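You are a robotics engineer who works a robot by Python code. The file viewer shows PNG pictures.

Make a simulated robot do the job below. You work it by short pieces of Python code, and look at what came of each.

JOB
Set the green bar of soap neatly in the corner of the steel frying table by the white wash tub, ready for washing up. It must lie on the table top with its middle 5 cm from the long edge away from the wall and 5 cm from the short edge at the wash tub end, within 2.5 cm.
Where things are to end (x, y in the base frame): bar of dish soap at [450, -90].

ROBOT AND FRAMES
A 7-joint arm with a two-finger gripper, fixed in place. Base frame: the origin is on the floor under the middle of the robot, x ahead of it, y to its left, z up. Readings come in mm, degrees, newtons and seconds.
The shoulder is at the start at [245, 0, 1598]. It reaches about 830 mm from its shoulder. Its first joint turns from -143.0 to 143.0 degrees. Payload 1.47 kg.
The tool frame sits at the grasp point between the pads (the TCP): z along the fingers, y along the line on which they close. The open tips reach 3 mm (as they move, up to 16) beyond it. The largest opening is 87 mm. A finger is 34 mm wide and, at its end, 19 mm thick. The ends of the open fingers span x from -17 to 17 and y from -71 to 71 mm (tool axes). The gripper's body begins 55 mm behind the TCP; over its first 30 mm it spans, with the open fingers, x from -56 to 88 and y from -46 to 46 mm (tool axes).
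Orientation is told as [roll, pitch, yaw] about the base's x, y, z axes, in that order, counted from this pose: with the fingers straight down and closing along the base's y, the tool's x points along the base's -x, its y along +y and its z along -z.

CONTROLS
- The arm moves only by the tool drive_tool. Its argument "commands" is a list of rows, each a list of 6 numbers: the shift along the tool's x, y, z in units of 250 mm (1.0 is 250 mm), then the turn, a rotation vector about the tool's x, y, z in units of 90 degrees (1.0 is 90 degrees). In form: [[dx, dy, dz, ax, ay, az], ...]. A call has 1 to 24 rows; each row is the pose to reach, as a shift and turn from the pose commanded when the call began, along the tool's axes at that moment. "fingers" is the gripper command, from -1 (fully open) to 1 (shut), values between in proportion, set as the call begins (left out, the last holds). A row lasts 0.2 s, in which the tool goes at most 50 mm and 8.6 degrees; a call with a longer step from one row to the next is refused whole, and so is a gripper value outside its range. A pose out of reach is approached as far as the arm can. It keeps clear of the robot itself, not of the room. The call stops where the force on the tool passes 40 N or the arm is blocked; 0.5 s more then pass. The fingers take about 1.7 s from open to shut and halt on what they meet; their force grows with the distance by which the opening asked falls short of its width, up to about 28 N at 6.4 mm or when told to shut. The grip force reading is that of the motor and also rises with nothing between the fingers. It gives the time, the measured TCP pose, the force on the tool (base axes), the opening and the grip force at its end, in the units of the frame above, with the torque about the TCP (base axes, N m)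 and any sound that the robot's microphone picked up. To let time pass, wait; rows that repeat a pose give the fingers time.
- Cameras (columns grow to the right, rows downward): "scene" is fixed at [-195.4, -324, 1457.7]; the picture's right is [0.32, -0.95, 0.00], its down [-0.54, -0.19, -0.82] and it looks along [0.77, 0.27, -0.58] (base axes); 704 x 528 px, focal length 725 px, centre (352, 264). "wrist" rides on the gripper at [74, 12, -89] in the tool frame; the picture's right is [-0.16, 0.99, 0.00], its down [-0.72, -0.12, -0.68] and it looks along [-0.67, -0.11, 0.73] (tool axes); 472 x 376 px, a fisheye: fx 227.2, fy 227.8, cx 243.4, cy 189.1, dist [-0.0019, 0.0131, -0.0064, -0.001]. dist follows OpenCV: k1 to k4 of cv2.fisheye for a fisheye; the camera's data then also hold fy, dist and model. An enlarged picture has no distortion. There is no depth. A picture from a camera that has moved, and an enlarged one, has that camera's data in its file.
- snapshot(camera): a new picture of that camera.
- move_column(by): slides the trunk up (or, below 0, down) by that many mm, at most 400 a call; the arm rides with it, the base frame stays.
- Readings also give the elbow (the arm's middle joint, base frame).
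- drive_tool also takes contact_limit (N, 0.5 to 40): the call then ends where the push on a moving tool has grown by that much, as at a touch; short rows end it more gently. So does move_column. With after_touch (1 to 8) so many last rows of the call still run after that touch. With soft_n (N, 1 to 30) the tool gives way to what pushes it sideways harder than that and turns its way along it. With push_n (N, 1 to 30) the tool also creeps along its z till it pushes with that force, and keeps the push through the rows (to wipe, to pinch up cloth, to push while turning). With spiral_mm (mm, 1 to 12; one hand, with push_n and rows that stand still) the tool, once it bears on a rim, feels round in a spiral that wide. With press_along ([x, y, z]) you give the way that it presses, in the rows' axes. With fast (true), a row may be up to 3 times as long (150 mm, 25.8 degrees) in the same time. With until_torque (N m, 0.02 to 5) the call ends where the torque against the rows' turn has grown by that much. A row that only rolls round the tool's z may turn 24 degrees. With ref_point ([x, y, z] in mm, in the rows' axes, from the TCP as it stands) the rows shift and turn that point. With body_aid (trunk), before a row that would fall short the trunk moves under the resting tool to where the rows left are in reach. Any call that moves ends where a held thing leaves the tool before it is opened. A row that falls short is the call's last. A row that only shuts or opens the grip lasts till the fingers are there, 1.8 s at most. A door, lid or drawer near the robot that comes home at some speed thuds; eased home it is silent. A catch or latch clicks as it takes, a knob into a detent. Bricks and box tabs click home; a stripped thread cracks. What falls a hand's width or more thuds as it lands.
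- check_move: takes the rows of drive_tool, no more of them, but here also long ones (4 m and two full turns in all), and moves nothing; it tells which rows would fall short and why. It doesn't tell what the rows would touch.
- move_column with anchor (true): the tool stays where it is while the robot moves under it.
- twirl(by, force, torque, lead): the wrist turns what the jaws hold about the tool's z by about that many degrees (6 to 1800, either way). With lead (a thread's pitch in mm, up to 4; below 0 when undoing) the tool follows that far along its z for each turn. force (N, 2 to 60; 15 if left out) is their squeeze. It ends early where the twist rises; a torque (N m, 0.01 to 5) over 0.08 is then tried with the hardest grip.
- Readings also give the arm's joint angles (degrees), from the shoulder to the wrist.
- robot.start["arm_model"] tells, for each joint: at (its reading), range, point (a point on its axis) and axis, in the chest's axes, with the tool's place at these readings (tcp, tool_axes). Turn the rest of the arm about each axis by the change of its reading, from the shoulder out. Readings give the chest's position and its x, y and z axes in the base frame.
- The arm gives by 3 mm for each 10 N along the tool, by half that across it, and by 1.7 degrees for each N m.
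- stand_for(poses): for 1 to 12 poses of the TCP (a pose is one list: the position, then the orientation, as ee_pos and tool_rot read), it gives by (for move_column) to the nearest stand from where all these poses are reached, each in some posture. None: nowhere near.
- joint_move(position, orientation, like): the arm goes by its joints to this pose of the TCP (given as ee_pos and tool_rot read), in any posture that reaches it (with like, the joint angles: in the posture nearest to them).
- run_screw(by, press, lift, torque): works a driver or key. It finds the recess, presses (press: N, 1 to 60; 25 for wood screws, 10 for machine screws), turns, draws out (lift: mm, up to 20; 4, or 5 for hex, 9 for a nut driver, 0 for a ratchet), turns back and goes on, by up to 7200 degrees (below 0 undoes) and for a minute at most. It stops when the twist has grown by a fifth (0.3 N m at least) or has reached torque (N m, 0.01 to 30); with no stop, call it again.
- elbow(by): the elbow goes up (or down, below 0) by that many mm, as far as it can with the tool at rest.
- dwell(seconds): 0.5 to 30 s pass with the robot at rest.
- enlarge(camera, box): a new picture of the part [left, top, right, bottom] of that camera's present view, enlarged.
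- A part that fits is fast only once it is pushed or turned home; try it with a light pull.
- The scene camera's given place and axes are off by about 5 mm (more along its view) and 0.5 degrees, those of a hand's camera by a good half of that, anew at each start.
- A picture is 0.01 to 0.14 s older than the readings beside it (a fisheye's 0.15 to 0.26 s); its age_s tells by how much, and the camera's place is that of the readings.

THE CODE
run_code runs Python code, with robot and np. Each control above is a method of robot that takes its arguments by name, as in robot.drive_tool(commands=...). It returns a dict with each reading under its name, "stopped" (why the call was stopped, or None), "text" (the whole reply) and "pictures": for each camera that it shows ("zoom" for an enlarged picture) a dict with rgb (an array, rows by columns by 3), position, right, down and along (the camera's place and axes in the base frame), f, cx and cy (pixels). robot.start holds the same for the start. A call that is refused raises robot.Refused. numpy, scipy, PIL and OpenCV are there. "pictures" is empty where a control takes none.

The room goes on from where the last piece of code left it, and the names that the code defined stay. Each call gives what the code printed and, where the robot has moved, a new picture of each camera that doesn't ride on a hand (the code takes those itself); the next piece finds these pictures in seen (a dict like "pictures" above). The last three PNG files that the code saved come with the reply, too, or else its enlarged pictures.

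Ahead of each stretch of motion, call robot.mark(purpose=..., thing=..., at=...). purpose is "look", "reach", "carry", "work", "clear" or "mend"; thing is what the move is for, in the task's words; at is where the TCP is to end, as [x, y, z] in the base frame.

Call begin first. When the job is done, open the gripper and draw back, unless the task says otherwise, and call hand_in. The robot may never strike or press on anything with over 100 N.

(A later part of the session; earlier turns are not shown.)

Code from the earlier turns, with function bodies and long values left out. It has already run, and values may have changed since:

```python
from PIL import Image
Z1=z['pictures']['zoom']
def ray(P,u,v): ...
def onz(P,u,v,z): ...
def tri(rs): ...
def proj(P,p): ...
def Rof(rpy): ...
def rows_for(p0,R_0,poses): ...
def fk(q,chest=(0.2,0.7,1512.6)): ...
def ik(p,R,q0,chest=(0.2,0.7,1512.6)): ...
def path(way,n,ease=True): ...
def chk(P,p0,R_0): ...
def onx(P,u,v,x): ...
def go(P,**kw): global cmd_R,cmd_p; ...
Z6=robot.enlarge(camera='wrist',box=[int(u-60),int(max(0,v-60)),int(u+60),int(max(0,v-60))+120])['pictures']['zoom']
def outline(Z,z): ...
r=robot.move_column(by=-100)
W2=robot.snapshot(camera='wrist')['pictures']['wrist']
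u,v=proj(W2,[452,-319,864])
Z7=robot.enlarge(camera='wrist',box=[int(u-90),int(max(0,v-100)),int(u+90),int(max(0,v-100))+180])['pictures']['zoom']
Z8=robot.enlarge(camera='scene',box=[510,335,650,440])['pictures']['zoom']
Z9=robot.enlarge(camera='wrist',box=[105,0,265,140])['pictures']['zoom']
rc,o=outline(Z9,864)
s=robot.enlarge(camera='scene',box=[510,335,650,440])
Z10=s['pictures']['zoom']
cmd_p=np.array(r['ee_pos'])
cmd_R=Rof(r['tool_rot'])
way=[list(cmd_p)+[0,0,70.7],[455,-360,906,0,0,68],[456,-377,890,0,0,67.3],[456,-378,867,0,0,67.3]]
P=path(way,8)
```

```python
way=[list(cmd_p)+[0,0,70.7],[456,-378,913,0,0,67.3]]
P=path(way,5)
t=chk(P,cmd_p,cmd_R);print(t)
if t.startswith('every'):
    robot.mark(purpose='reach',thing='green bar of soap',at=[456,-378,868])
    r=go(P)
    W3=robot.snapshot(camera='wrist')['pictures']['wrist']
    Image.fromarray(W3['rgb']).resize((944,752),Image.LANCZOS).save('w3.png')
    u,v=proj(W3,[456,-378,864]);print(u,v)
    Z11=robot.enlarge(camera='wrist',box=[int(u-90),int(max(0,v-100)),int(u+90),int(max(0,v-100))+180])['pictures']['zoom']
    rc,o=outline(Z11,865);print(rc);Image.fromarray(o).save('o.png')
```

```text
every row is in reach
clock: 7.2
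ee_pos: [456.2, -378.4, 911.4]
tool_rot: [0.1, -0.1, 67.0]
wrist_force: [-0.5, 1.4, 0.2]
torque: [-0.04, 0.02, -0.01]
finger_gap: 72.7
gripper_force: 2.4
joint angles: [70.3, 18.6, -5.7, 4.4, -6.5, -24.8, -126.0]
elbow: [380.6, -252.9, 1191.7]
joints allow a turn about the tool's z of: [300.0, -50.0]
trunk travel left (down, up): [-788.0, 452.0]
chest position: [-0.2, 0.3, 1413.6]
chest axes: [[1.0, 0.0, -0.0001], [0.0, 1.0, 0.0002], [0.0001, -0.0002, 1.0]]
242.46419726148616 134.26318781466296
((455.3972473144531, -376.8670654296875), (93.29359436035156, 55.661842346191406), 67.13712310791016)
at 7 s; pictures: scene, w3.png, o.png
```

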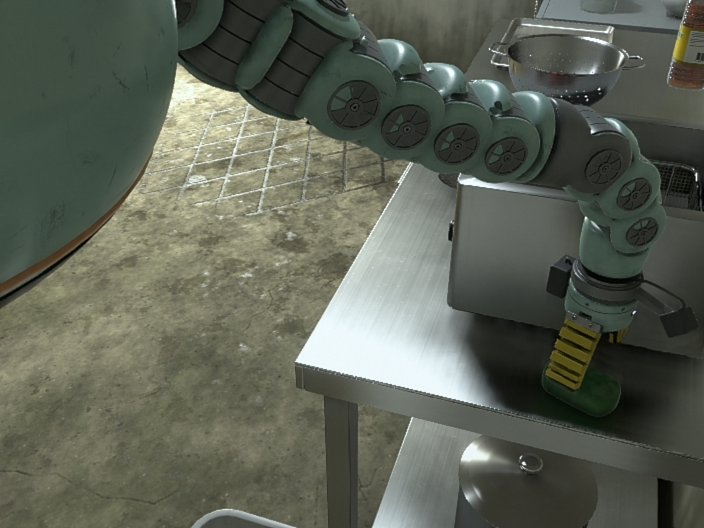

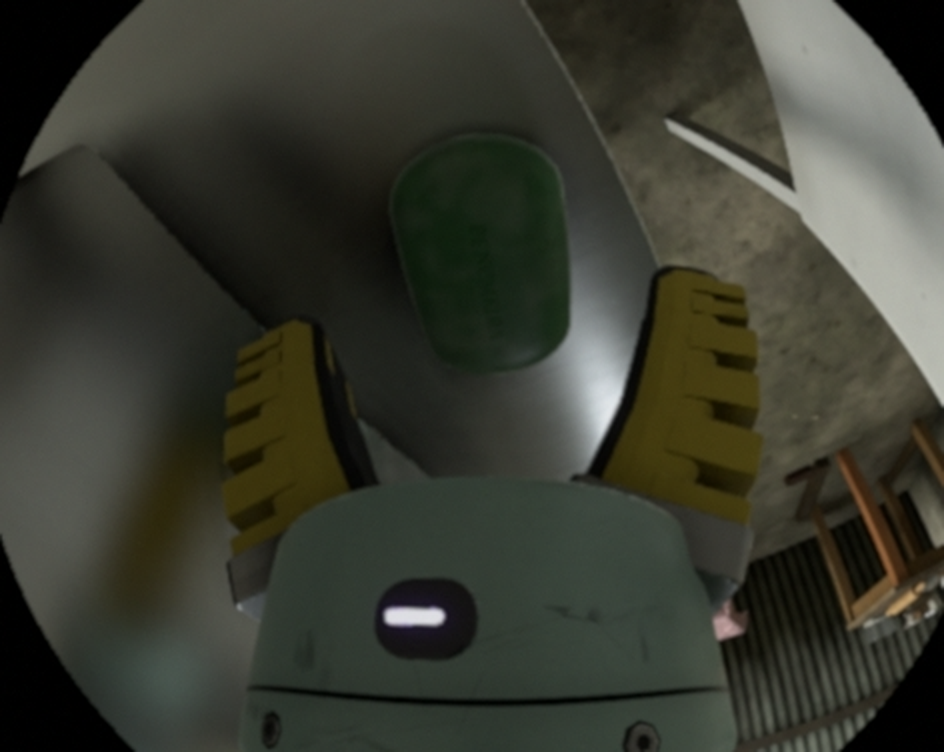

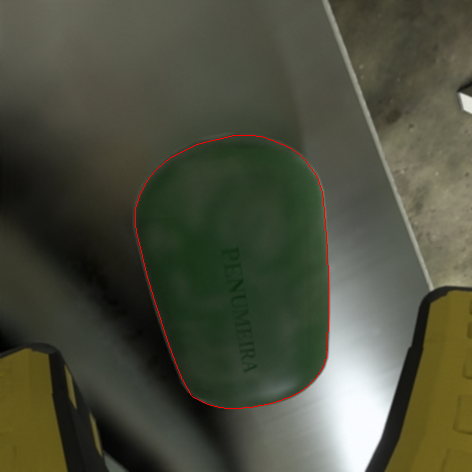

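```python
print('A',tri([ray(Z11,250,373),ray(Z9,303,381)]),'P',tri([ray(Z11,231,249),ray(Z9,250,168)]))
robot.mark(purpose='reach',thing='green bar of soap',at=[456,-378,868])
r=robot.move_column(by=-43.5,contact_limit=8);print(r['text'])
W4=robot.snapshot(camera='wrist')['pictures']['wrist']
Image.fromarray(W4['rgb']).resize((944,752),Image.LANCZOS).save('w4.png')
Z12=robot.enlarge(camera='scene',box=[490,320,670,455])['pictures']['zoom']
Image.fromarray(Z12['rgb']).save('z12.png')
```

```text
A (array([ 463.4, -359.4,  879.2]), [np.float64(0.43813322218587897), np.float64(0.43813322218592693)]) P (array([ 446.2, -397.9,  878.9]), [np.float64(0.5966867999976964), np.float64(0.5966867999978794)])
clock: 10.4
ee_pos: [454.9, -378.9, 868.4]
tool_rot: [0.1, -0.1, 67.1]
wrist_force: [-0.1, 0.5, -0.5]
torque: [0.01, -0.03, 0.0]
finger_gap: 72.7
gripper_force: 2.7
joint angles: [70.8, 18.8, -6.0, 4.0, -6.8, -24.5, -125.9]
elbow: [379.3, -253.5, 1152.3]
trunk travel left (down, up): [-745.0, 495.0]
chest position: [-0.1, 1.2, 1370.5]
chest axes: [[1.0, 0.0, 0.0], [0.0, 1.0, 0.0], [0.0, 0.0, 1.0]]
at 10 s; pictures: scene, w4.png, z12.png
```

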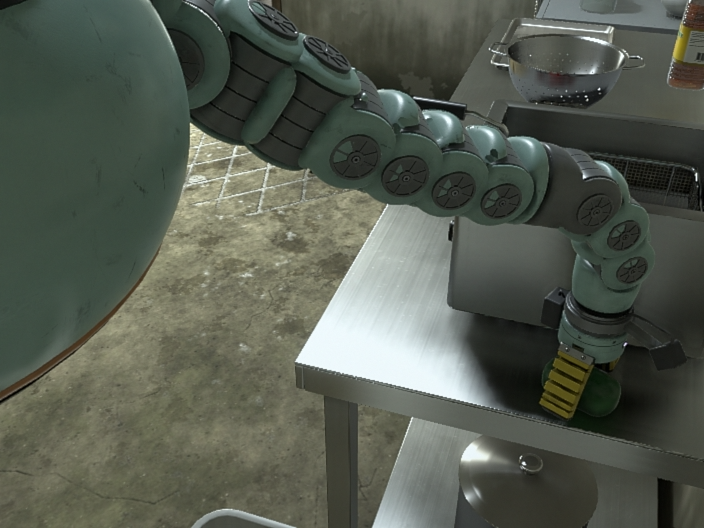

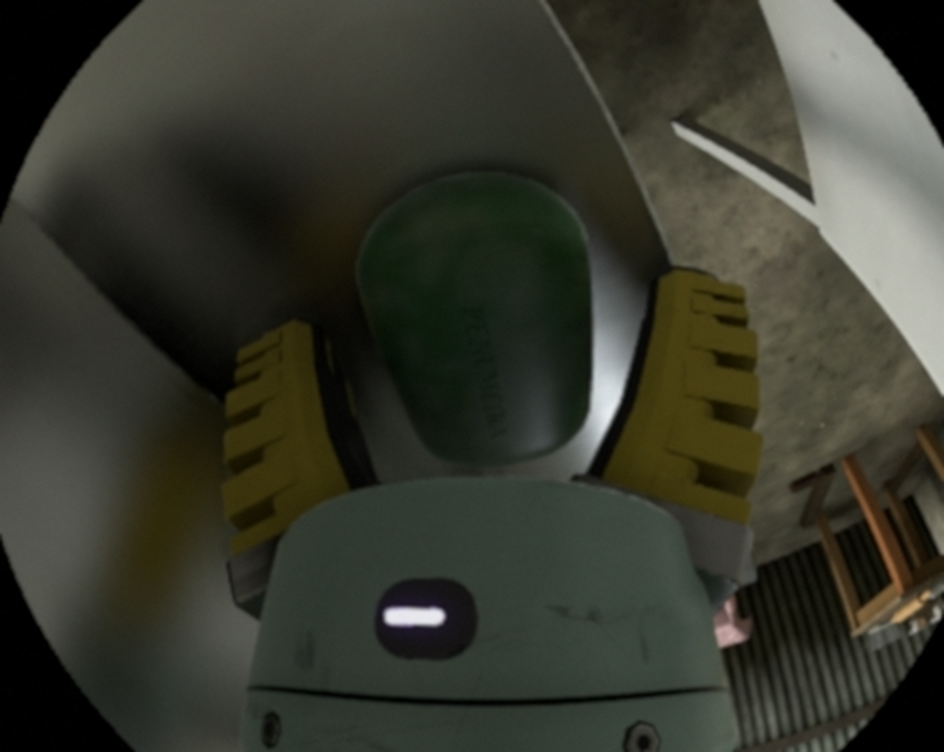

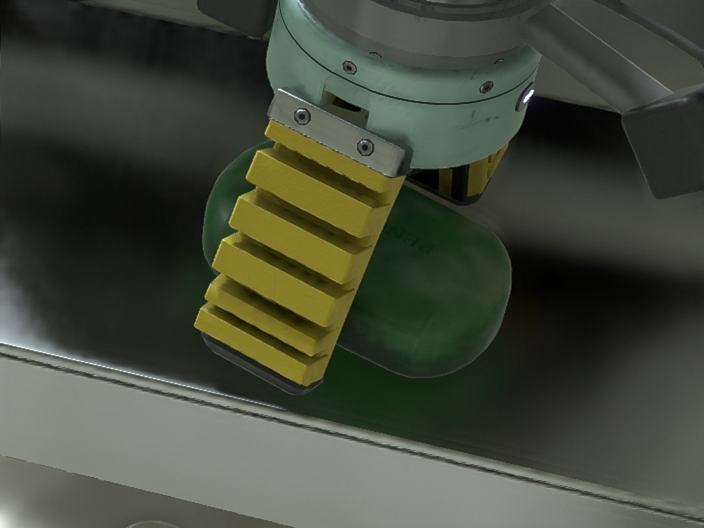

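```python
cmd_p=np.array(r['ee_pos']);cmd_R=Rof(r['tool_rot'])
robot.mark(purpose='reach',thing='green bar of soap',at=[455,-379,868])
r=robot.drive_tool(commands=[[0,0,0,0,0,0]],fingers=-0.05);print(r['text'])
W5=robot.snapshot(camera='wrist')['pictures']['wrist']
Image.fromarray(W5['rgb']).resize((944,752),Image.LANCZOS).save('w5.png')
Z13=robot.enlarge(camera='scene',box=[490,320,670,455])['pictures']['zoom']
Image.fromarray(Z13['rgb']).save('z13.png')
```

```text
clock: 12.0
ee_pos: [455.2, -378.9, 868.4]
tool_rot: [0.1, -0.1, 67.1]
wrist_force: [0.3, -0.3, -0.5]
mean force: [-0.02, -0.05, 0.11]
torque: [-0.01, -0.01, 0.02]
finger_gap: 51.7
gripper_force: 26.2
joint angles: [70.8, 18.8, -6.0, 4.0, -6.8, -24.5, -125.9]
elbow: [379.3, -253.5, 1152.3]
joints allow a turn about the tool's z of: [300.0, -50.0]
trunk travel left (down, up): [-745.0, 495.0]
chest position: [-0.1, 1.2, 1370.5]
chest axes: [[1.0, 0.0, 0.0], [0.0, 1.0, 0.0], [0.0, 0.0, 1.0]]
at 12 s; pictures: scene, w5.png, z13.png
```

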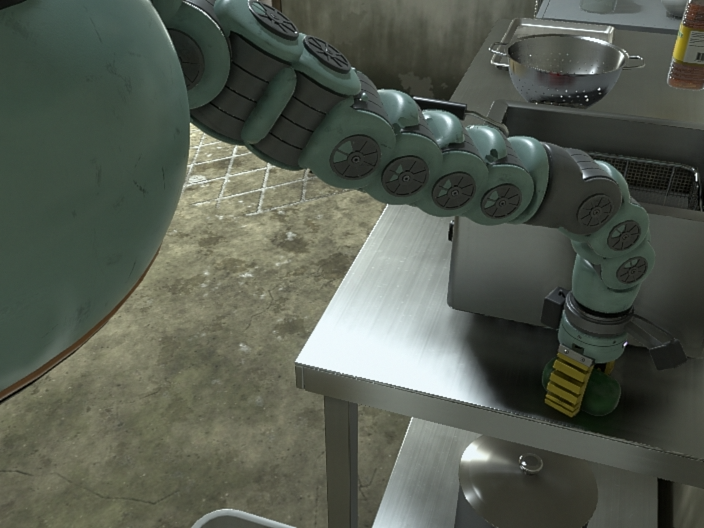

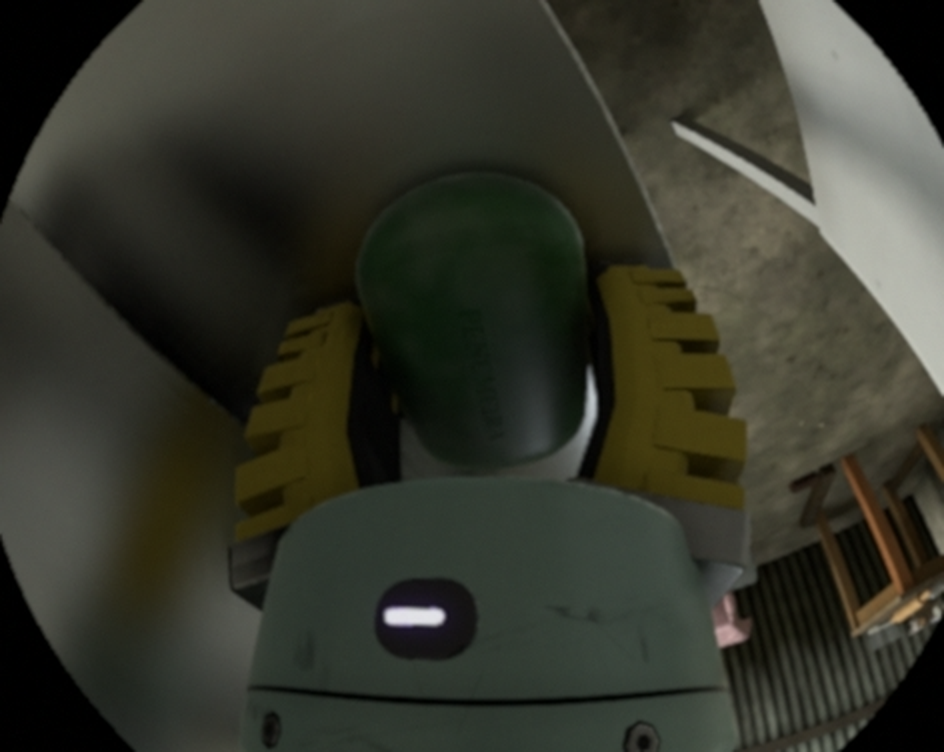

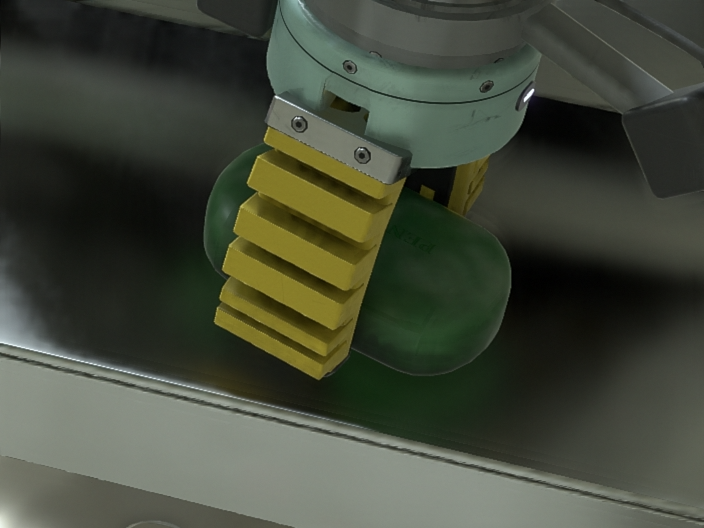

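```python
way=[list(cmd_p)+[0,0,67.1],[455,-373,890,0,0,67.5],[455,-335,905,0,0,71],[453,-230,907,0,0,81],[450.5,-120,898,0,0,89],[450,-93,886,0,0,90],[450,-91,876,0,0,90]]
P=path(way,16);print(P)
t=chk(list(P)+[[450,-90,866,0,0,90]],cmd_p,cmd_R);print(t)
print(chk(list(P)+[[450,-90,z,0,0,90] for z in (866,900,930,950,970,990)],cmd_p,cmd_R))
if t.startswith('every'):
    robot.mark(purpose='carry',thing='green bar of soap',at=[450,-90,868])
    r=go(P)
    W6=robot.snapshot(camera='wrist')['pictures']['wrist']
    Image.fromarray(W6['rgb']).resize((944,752),Image.LANCZOS).save('w6.png')
    Z14=robot.enlarge(camera='scene',box=[260,270,440,405])['pictures']['zoom']
    Image.fromarray(Z14['rgb']).save('z14.png')
```

```text
[[ 455.  -376.8  881.5    0.     0.    67.2]
 [ 455.  -370.8  892.4    0.     0.    67.7]
 [ 455.  -355.1  900.8    0.     0.    69.1]
 [ 455.  -333.6  905.1    0.     0.    71.1]
 [ 454.8 -312.1  905.8    0.     0.    73.2]
 [ 454.4 -288.8  906.4    0.     0.    75.5]
 [ 453.8 -264.1  906.8    0.     0.    77.9]
 [ 453.2 -239.1  907.     0.     0.    80.2]
 [ 452.7 -214.2  906.8    0.     0.    82.3]
 [ 452.1 -189.6  905.7    0.     0.    84.3]
 [ 451.5 -166.   903.9    0.     0.    86.2]
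 [ 451.  -144.1  901.5    0.     0.    87.7]
 [ 450.6 -124.6  898.7    0.     0.    88.8]
 [ 450.2 -106.   894.4    0.     0.    89.6]
 [ 450.   -93.5  886.9    0.     0.    90. ]
 [ 450.   -91.   876.     0.     0.    90. ]]
every row is in reach
would fall short: row 22 (row 22: joint 3, 4 at its end (1 is at the shoulder); short by 13.0 mm and 1.0 degrees; the last pose is in reach with the trunk moved by 50.0 mm; with body_aid the robot looks for a place from which the rows are in reach)
clock: 15.6
ee_pos: [450.5, -91.7, 877.7]
tool_rot: [0.1, 0.2, 90.0]
wrist_force: [-0.7, -0.7, -0.7]
torque: [-0.03, 0.01, 0.02]
finger_gap: 51.7
gripper_force: 25.4
joint angles: [33.0, -3.4, -24.8, 30.5, -50.1, -33.6, -147.3]
elbow: [365.5, 46.2, 1099.6]
joints allow a turn about the tool's z of: [330.0, -100.0]
trunk travel left (down, up): [-745.0, 495.0]
chest position: [1.3, -0.1, 1369.7]
chest axes: [[1.0, 0.0, -0.0001], [0.0, 1.0, 0.0], [0.0001, 0.0, 1.0]]
at 16 s; pictures: scene, w6.png, z14.png
```

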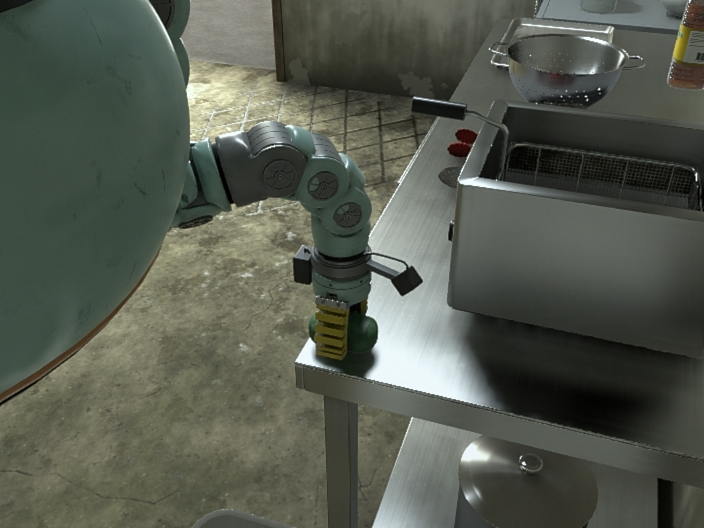

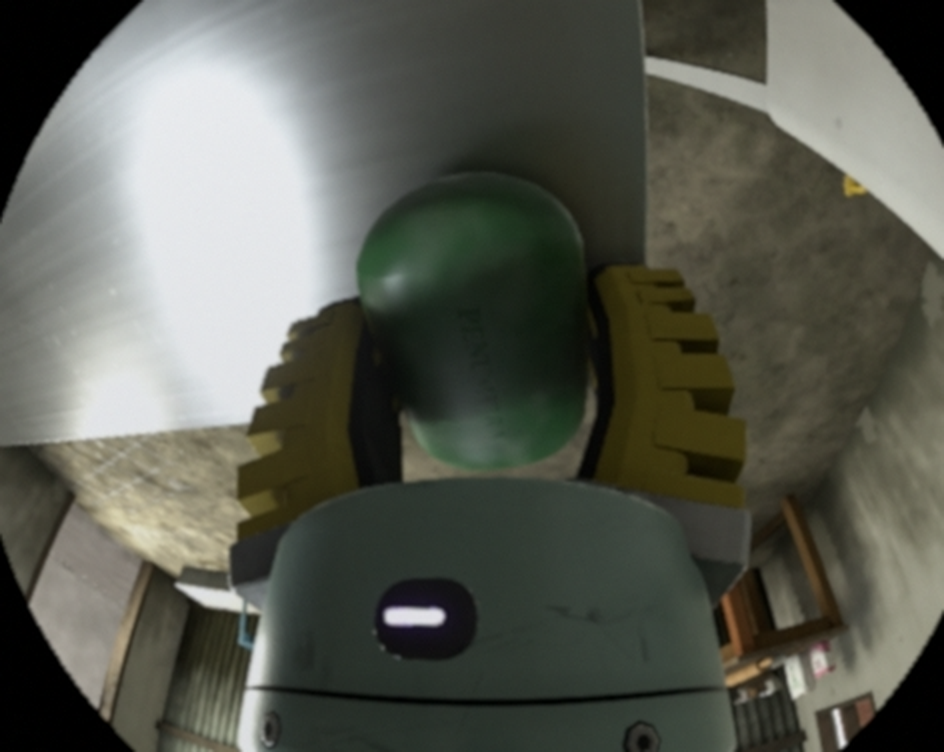

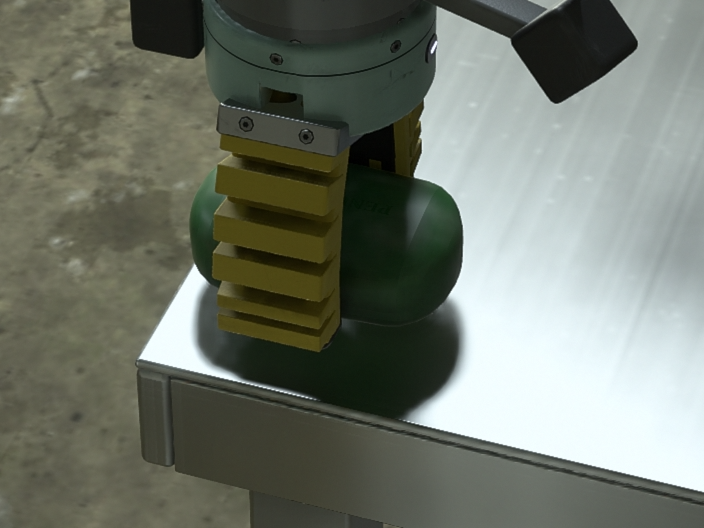

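```python
for p in [(643,20),(646,150),(645,255),(240,425),(150,433),(60,442)]: print(onz(W6,p[0]/2,p[1]/2,850))
cmd_p=np.array(r['ee_pos']);cmd_R=Rof(r['tool_rot'])
robot.mark(purpose='carry',thing='green bar of soap',at=[450,-91,868])
r=go([[450.3,-91.5,z,0.1,0.1,90] for z in (873.5,870.5,868.3,866.5)],contact_limit=3)
```

```text
[ 401.1 -166.5  850. ]
[ 402.  -131.9  850. ]
[ 402.1 -100.1  850. ]
[565.1 -48.9 850. ]
[626.8 -49.2 850. ]
[726.3 -48.1 850. ]
clock: 16.9
ee_pos: [449.6, -91.2, 869.5]
tool_rot: [0.1, 0.1, 89.9]
wrist_force: [-0.5, 0.4, 1.0]
torque: [0.03, 0.0, 0.04]
finger_gap: 51.9
gripper_force: 25.4
joint angles: [34.7, -3.6, -24.6, 29.9, -48.9, -32.9, -146.9]
elbow: [362.9, 47.1, 1092.9]
joints allow a turn about the tool's z of: [330.0, -100.0]
trunk travel left (down, up): [-745.0, 495.0]
chest position: [1.4, -0.1, 1369.7]
chest axes: [[1.0, 0.0, 0.0], [0.0, 1.0, 0.0], [0.0, 0.0, 1.0]]
stopped in row 4: the force on the tool changed by as much as was asked; the commanded pose now lies on the row's line, as far along as the tool got
at 17 s; pictures: scene
```

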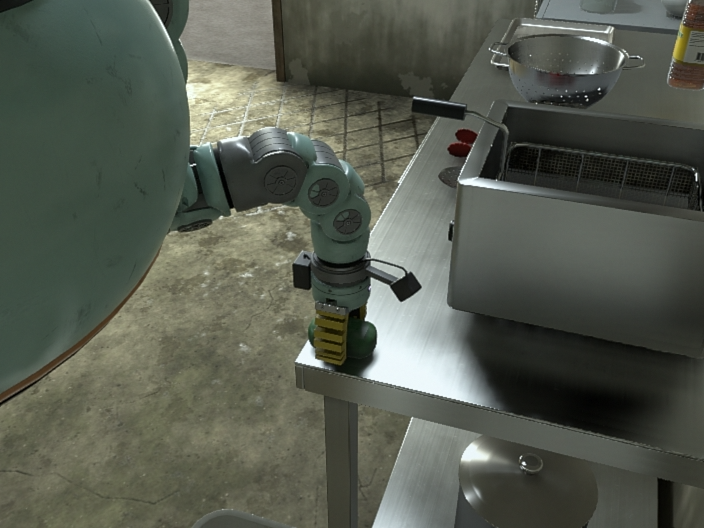

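```python
way=[list(cmd_p)+[0.1,0.1,89.9],[450,-91,910,0,0,90],[450,-91,965,0,0,90]]
P=path(way,5)
t=chk(P,cmd_p,cmd_R);print(t)
robot.mark(purpose='clear',thing='green bar of soap',at=[450,-91,965])
r=robot.drive_tool(commands=[[0,0,0,0,0,0]],fingers=-1);print(r['text'])
if t.startswith('every') and r['finger_gap']>75:
    r=go(P)
W7=robot.snapshot(camera='wrist')['pictures']['wrist']
u,v=proj(W7,[450,-91,864]);print(u,v)
Z15=robot.enlarge(camera='wrist',box=[int(u-80),int(max(0,v-80)),int(u+80),int(max(0,v-80))+160])['pictures']['zoom']
rc,o=outline(Z15,865);print(rc);Image.fromarray(o).save('o.png')
Z16=robot.enlarge(camera='scene',box=[260,270,440,405])['pictures']['zoom']
Image.fromarray(Z16['rgb']).save('z16.png')
```

```text
every row is in reach
clock: 17.9
ee_pos: [449.6, -91.2, 869.5]
tool_rot: [0.1, 0.1, 89.9]
wrist_force: [0.3, 0.3, -0.3]
mean force: [0.14, 0.11, 0.16]
torque: [0.0, -0.01, 0.0]
finger_gap: 86.6
gripper_force: 0.2
joint angles: [34.7, -3.6, -24.6, 29.9, -48.9, -32.9, -146.9]
elbow: [362.9, 47.1, 1092.9]
joints allow a turn about the tool's z of: [330.0, -100.0]
trunk travel left (down, up): [-745.0, 495.0]
chest position: [1.4, -0.1, 1369.8]
chest axes: [[1.0, 0.0, 0.0], [0.0, 1.0, 0.0], [0.0, 0.0, 1.0]]
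clock: 19.4
ee_pos: [451.1, -90.0, 966.1]
tool_rot: [0.0, -0.1, 90.1]
wrist_force: [0.8, 0.0, 0.5]
torque: [0.0, 0.03, -0.02]
finger_gap: 86.6
gripper_force: 0.0
joint angles: [15.3, 0.9, -30.2, 36.4, -74.6, -38.6, -158.4]
elbow: [387.7, 58.5, 1155.5]
joints allow a turn about the tool's z of: [330.0, -10.0]
trunk travel left (down, up): [-745.0, 495.0]
chest position: [1.4, -0.1, 1370.1]
chest axes: [[1.0, 0.0, 0.0], [0.0, 1.0, 0.0], [0.0, 0.0, 1.0]]
242.08882105106244 102.69678990205242
((448.5154724121094, -88.0436019897461), (56.543060302734375, 90.8241958618164), 0.07024120539426804)
at 19 s; pictures: scene, o.png, z16.png
```

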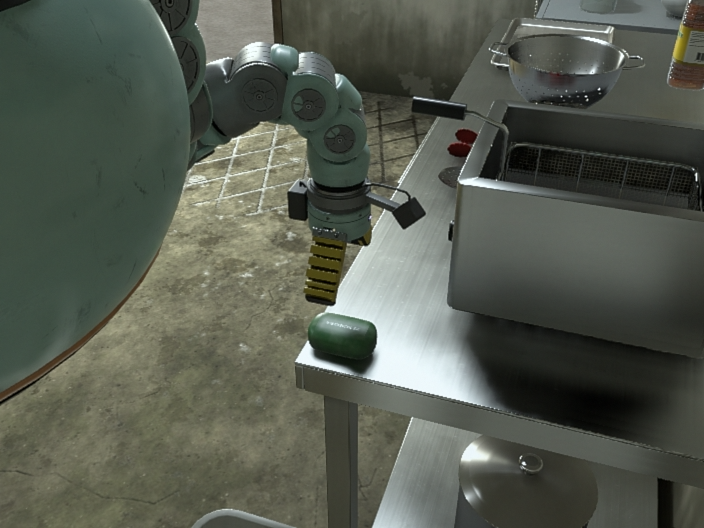

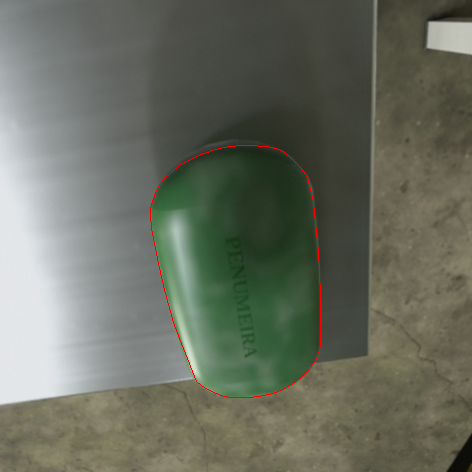

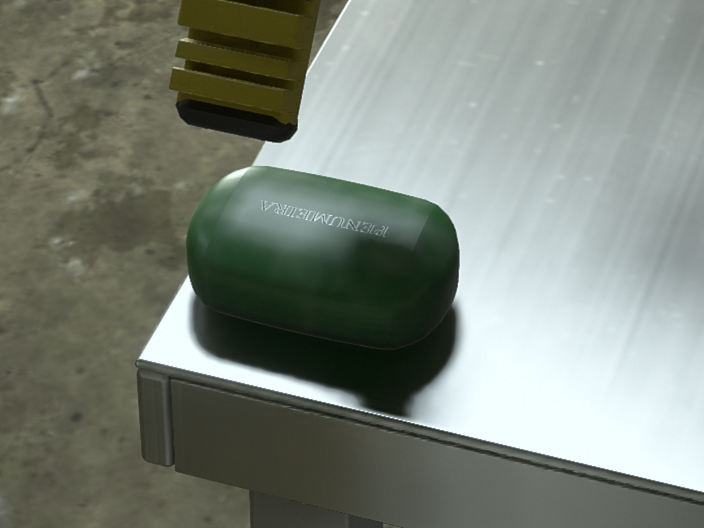

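```python
c,e=tri([ray(Z16,137,361),ray(Z15,368,355)]);print('corner',c,e)
a=tri([ray(Z16,260,206),ray(Z15,250,358)])[0];b=tri([ray(Z16,388,231),ray(Z15,233,237)])[0]
m=(a+b)/2;print('middle of top',m,'from edges',m[0]-c[0],c[1]-m[1])
cw=onz(Z15,368,355,850);mw=(onz(Z15,250,358,879)+onz(Z15,233,237,879))/2;print(cw,mw)
```

```text
corner [399.8 -46.5 850.9] [np.float64(0.1682675879921002), np.float64(0.16826758799214592)]
middle of top [448.1 -91.3 882.6] from edges 48.27528780796894 44.71861859852259
[399.7 -46.2 850. ] [448.3 -90.  879. ]
at 19 s; pictures: none, as the robot has not moved
```

Request:
hand_in()

```text
Handed in.
```

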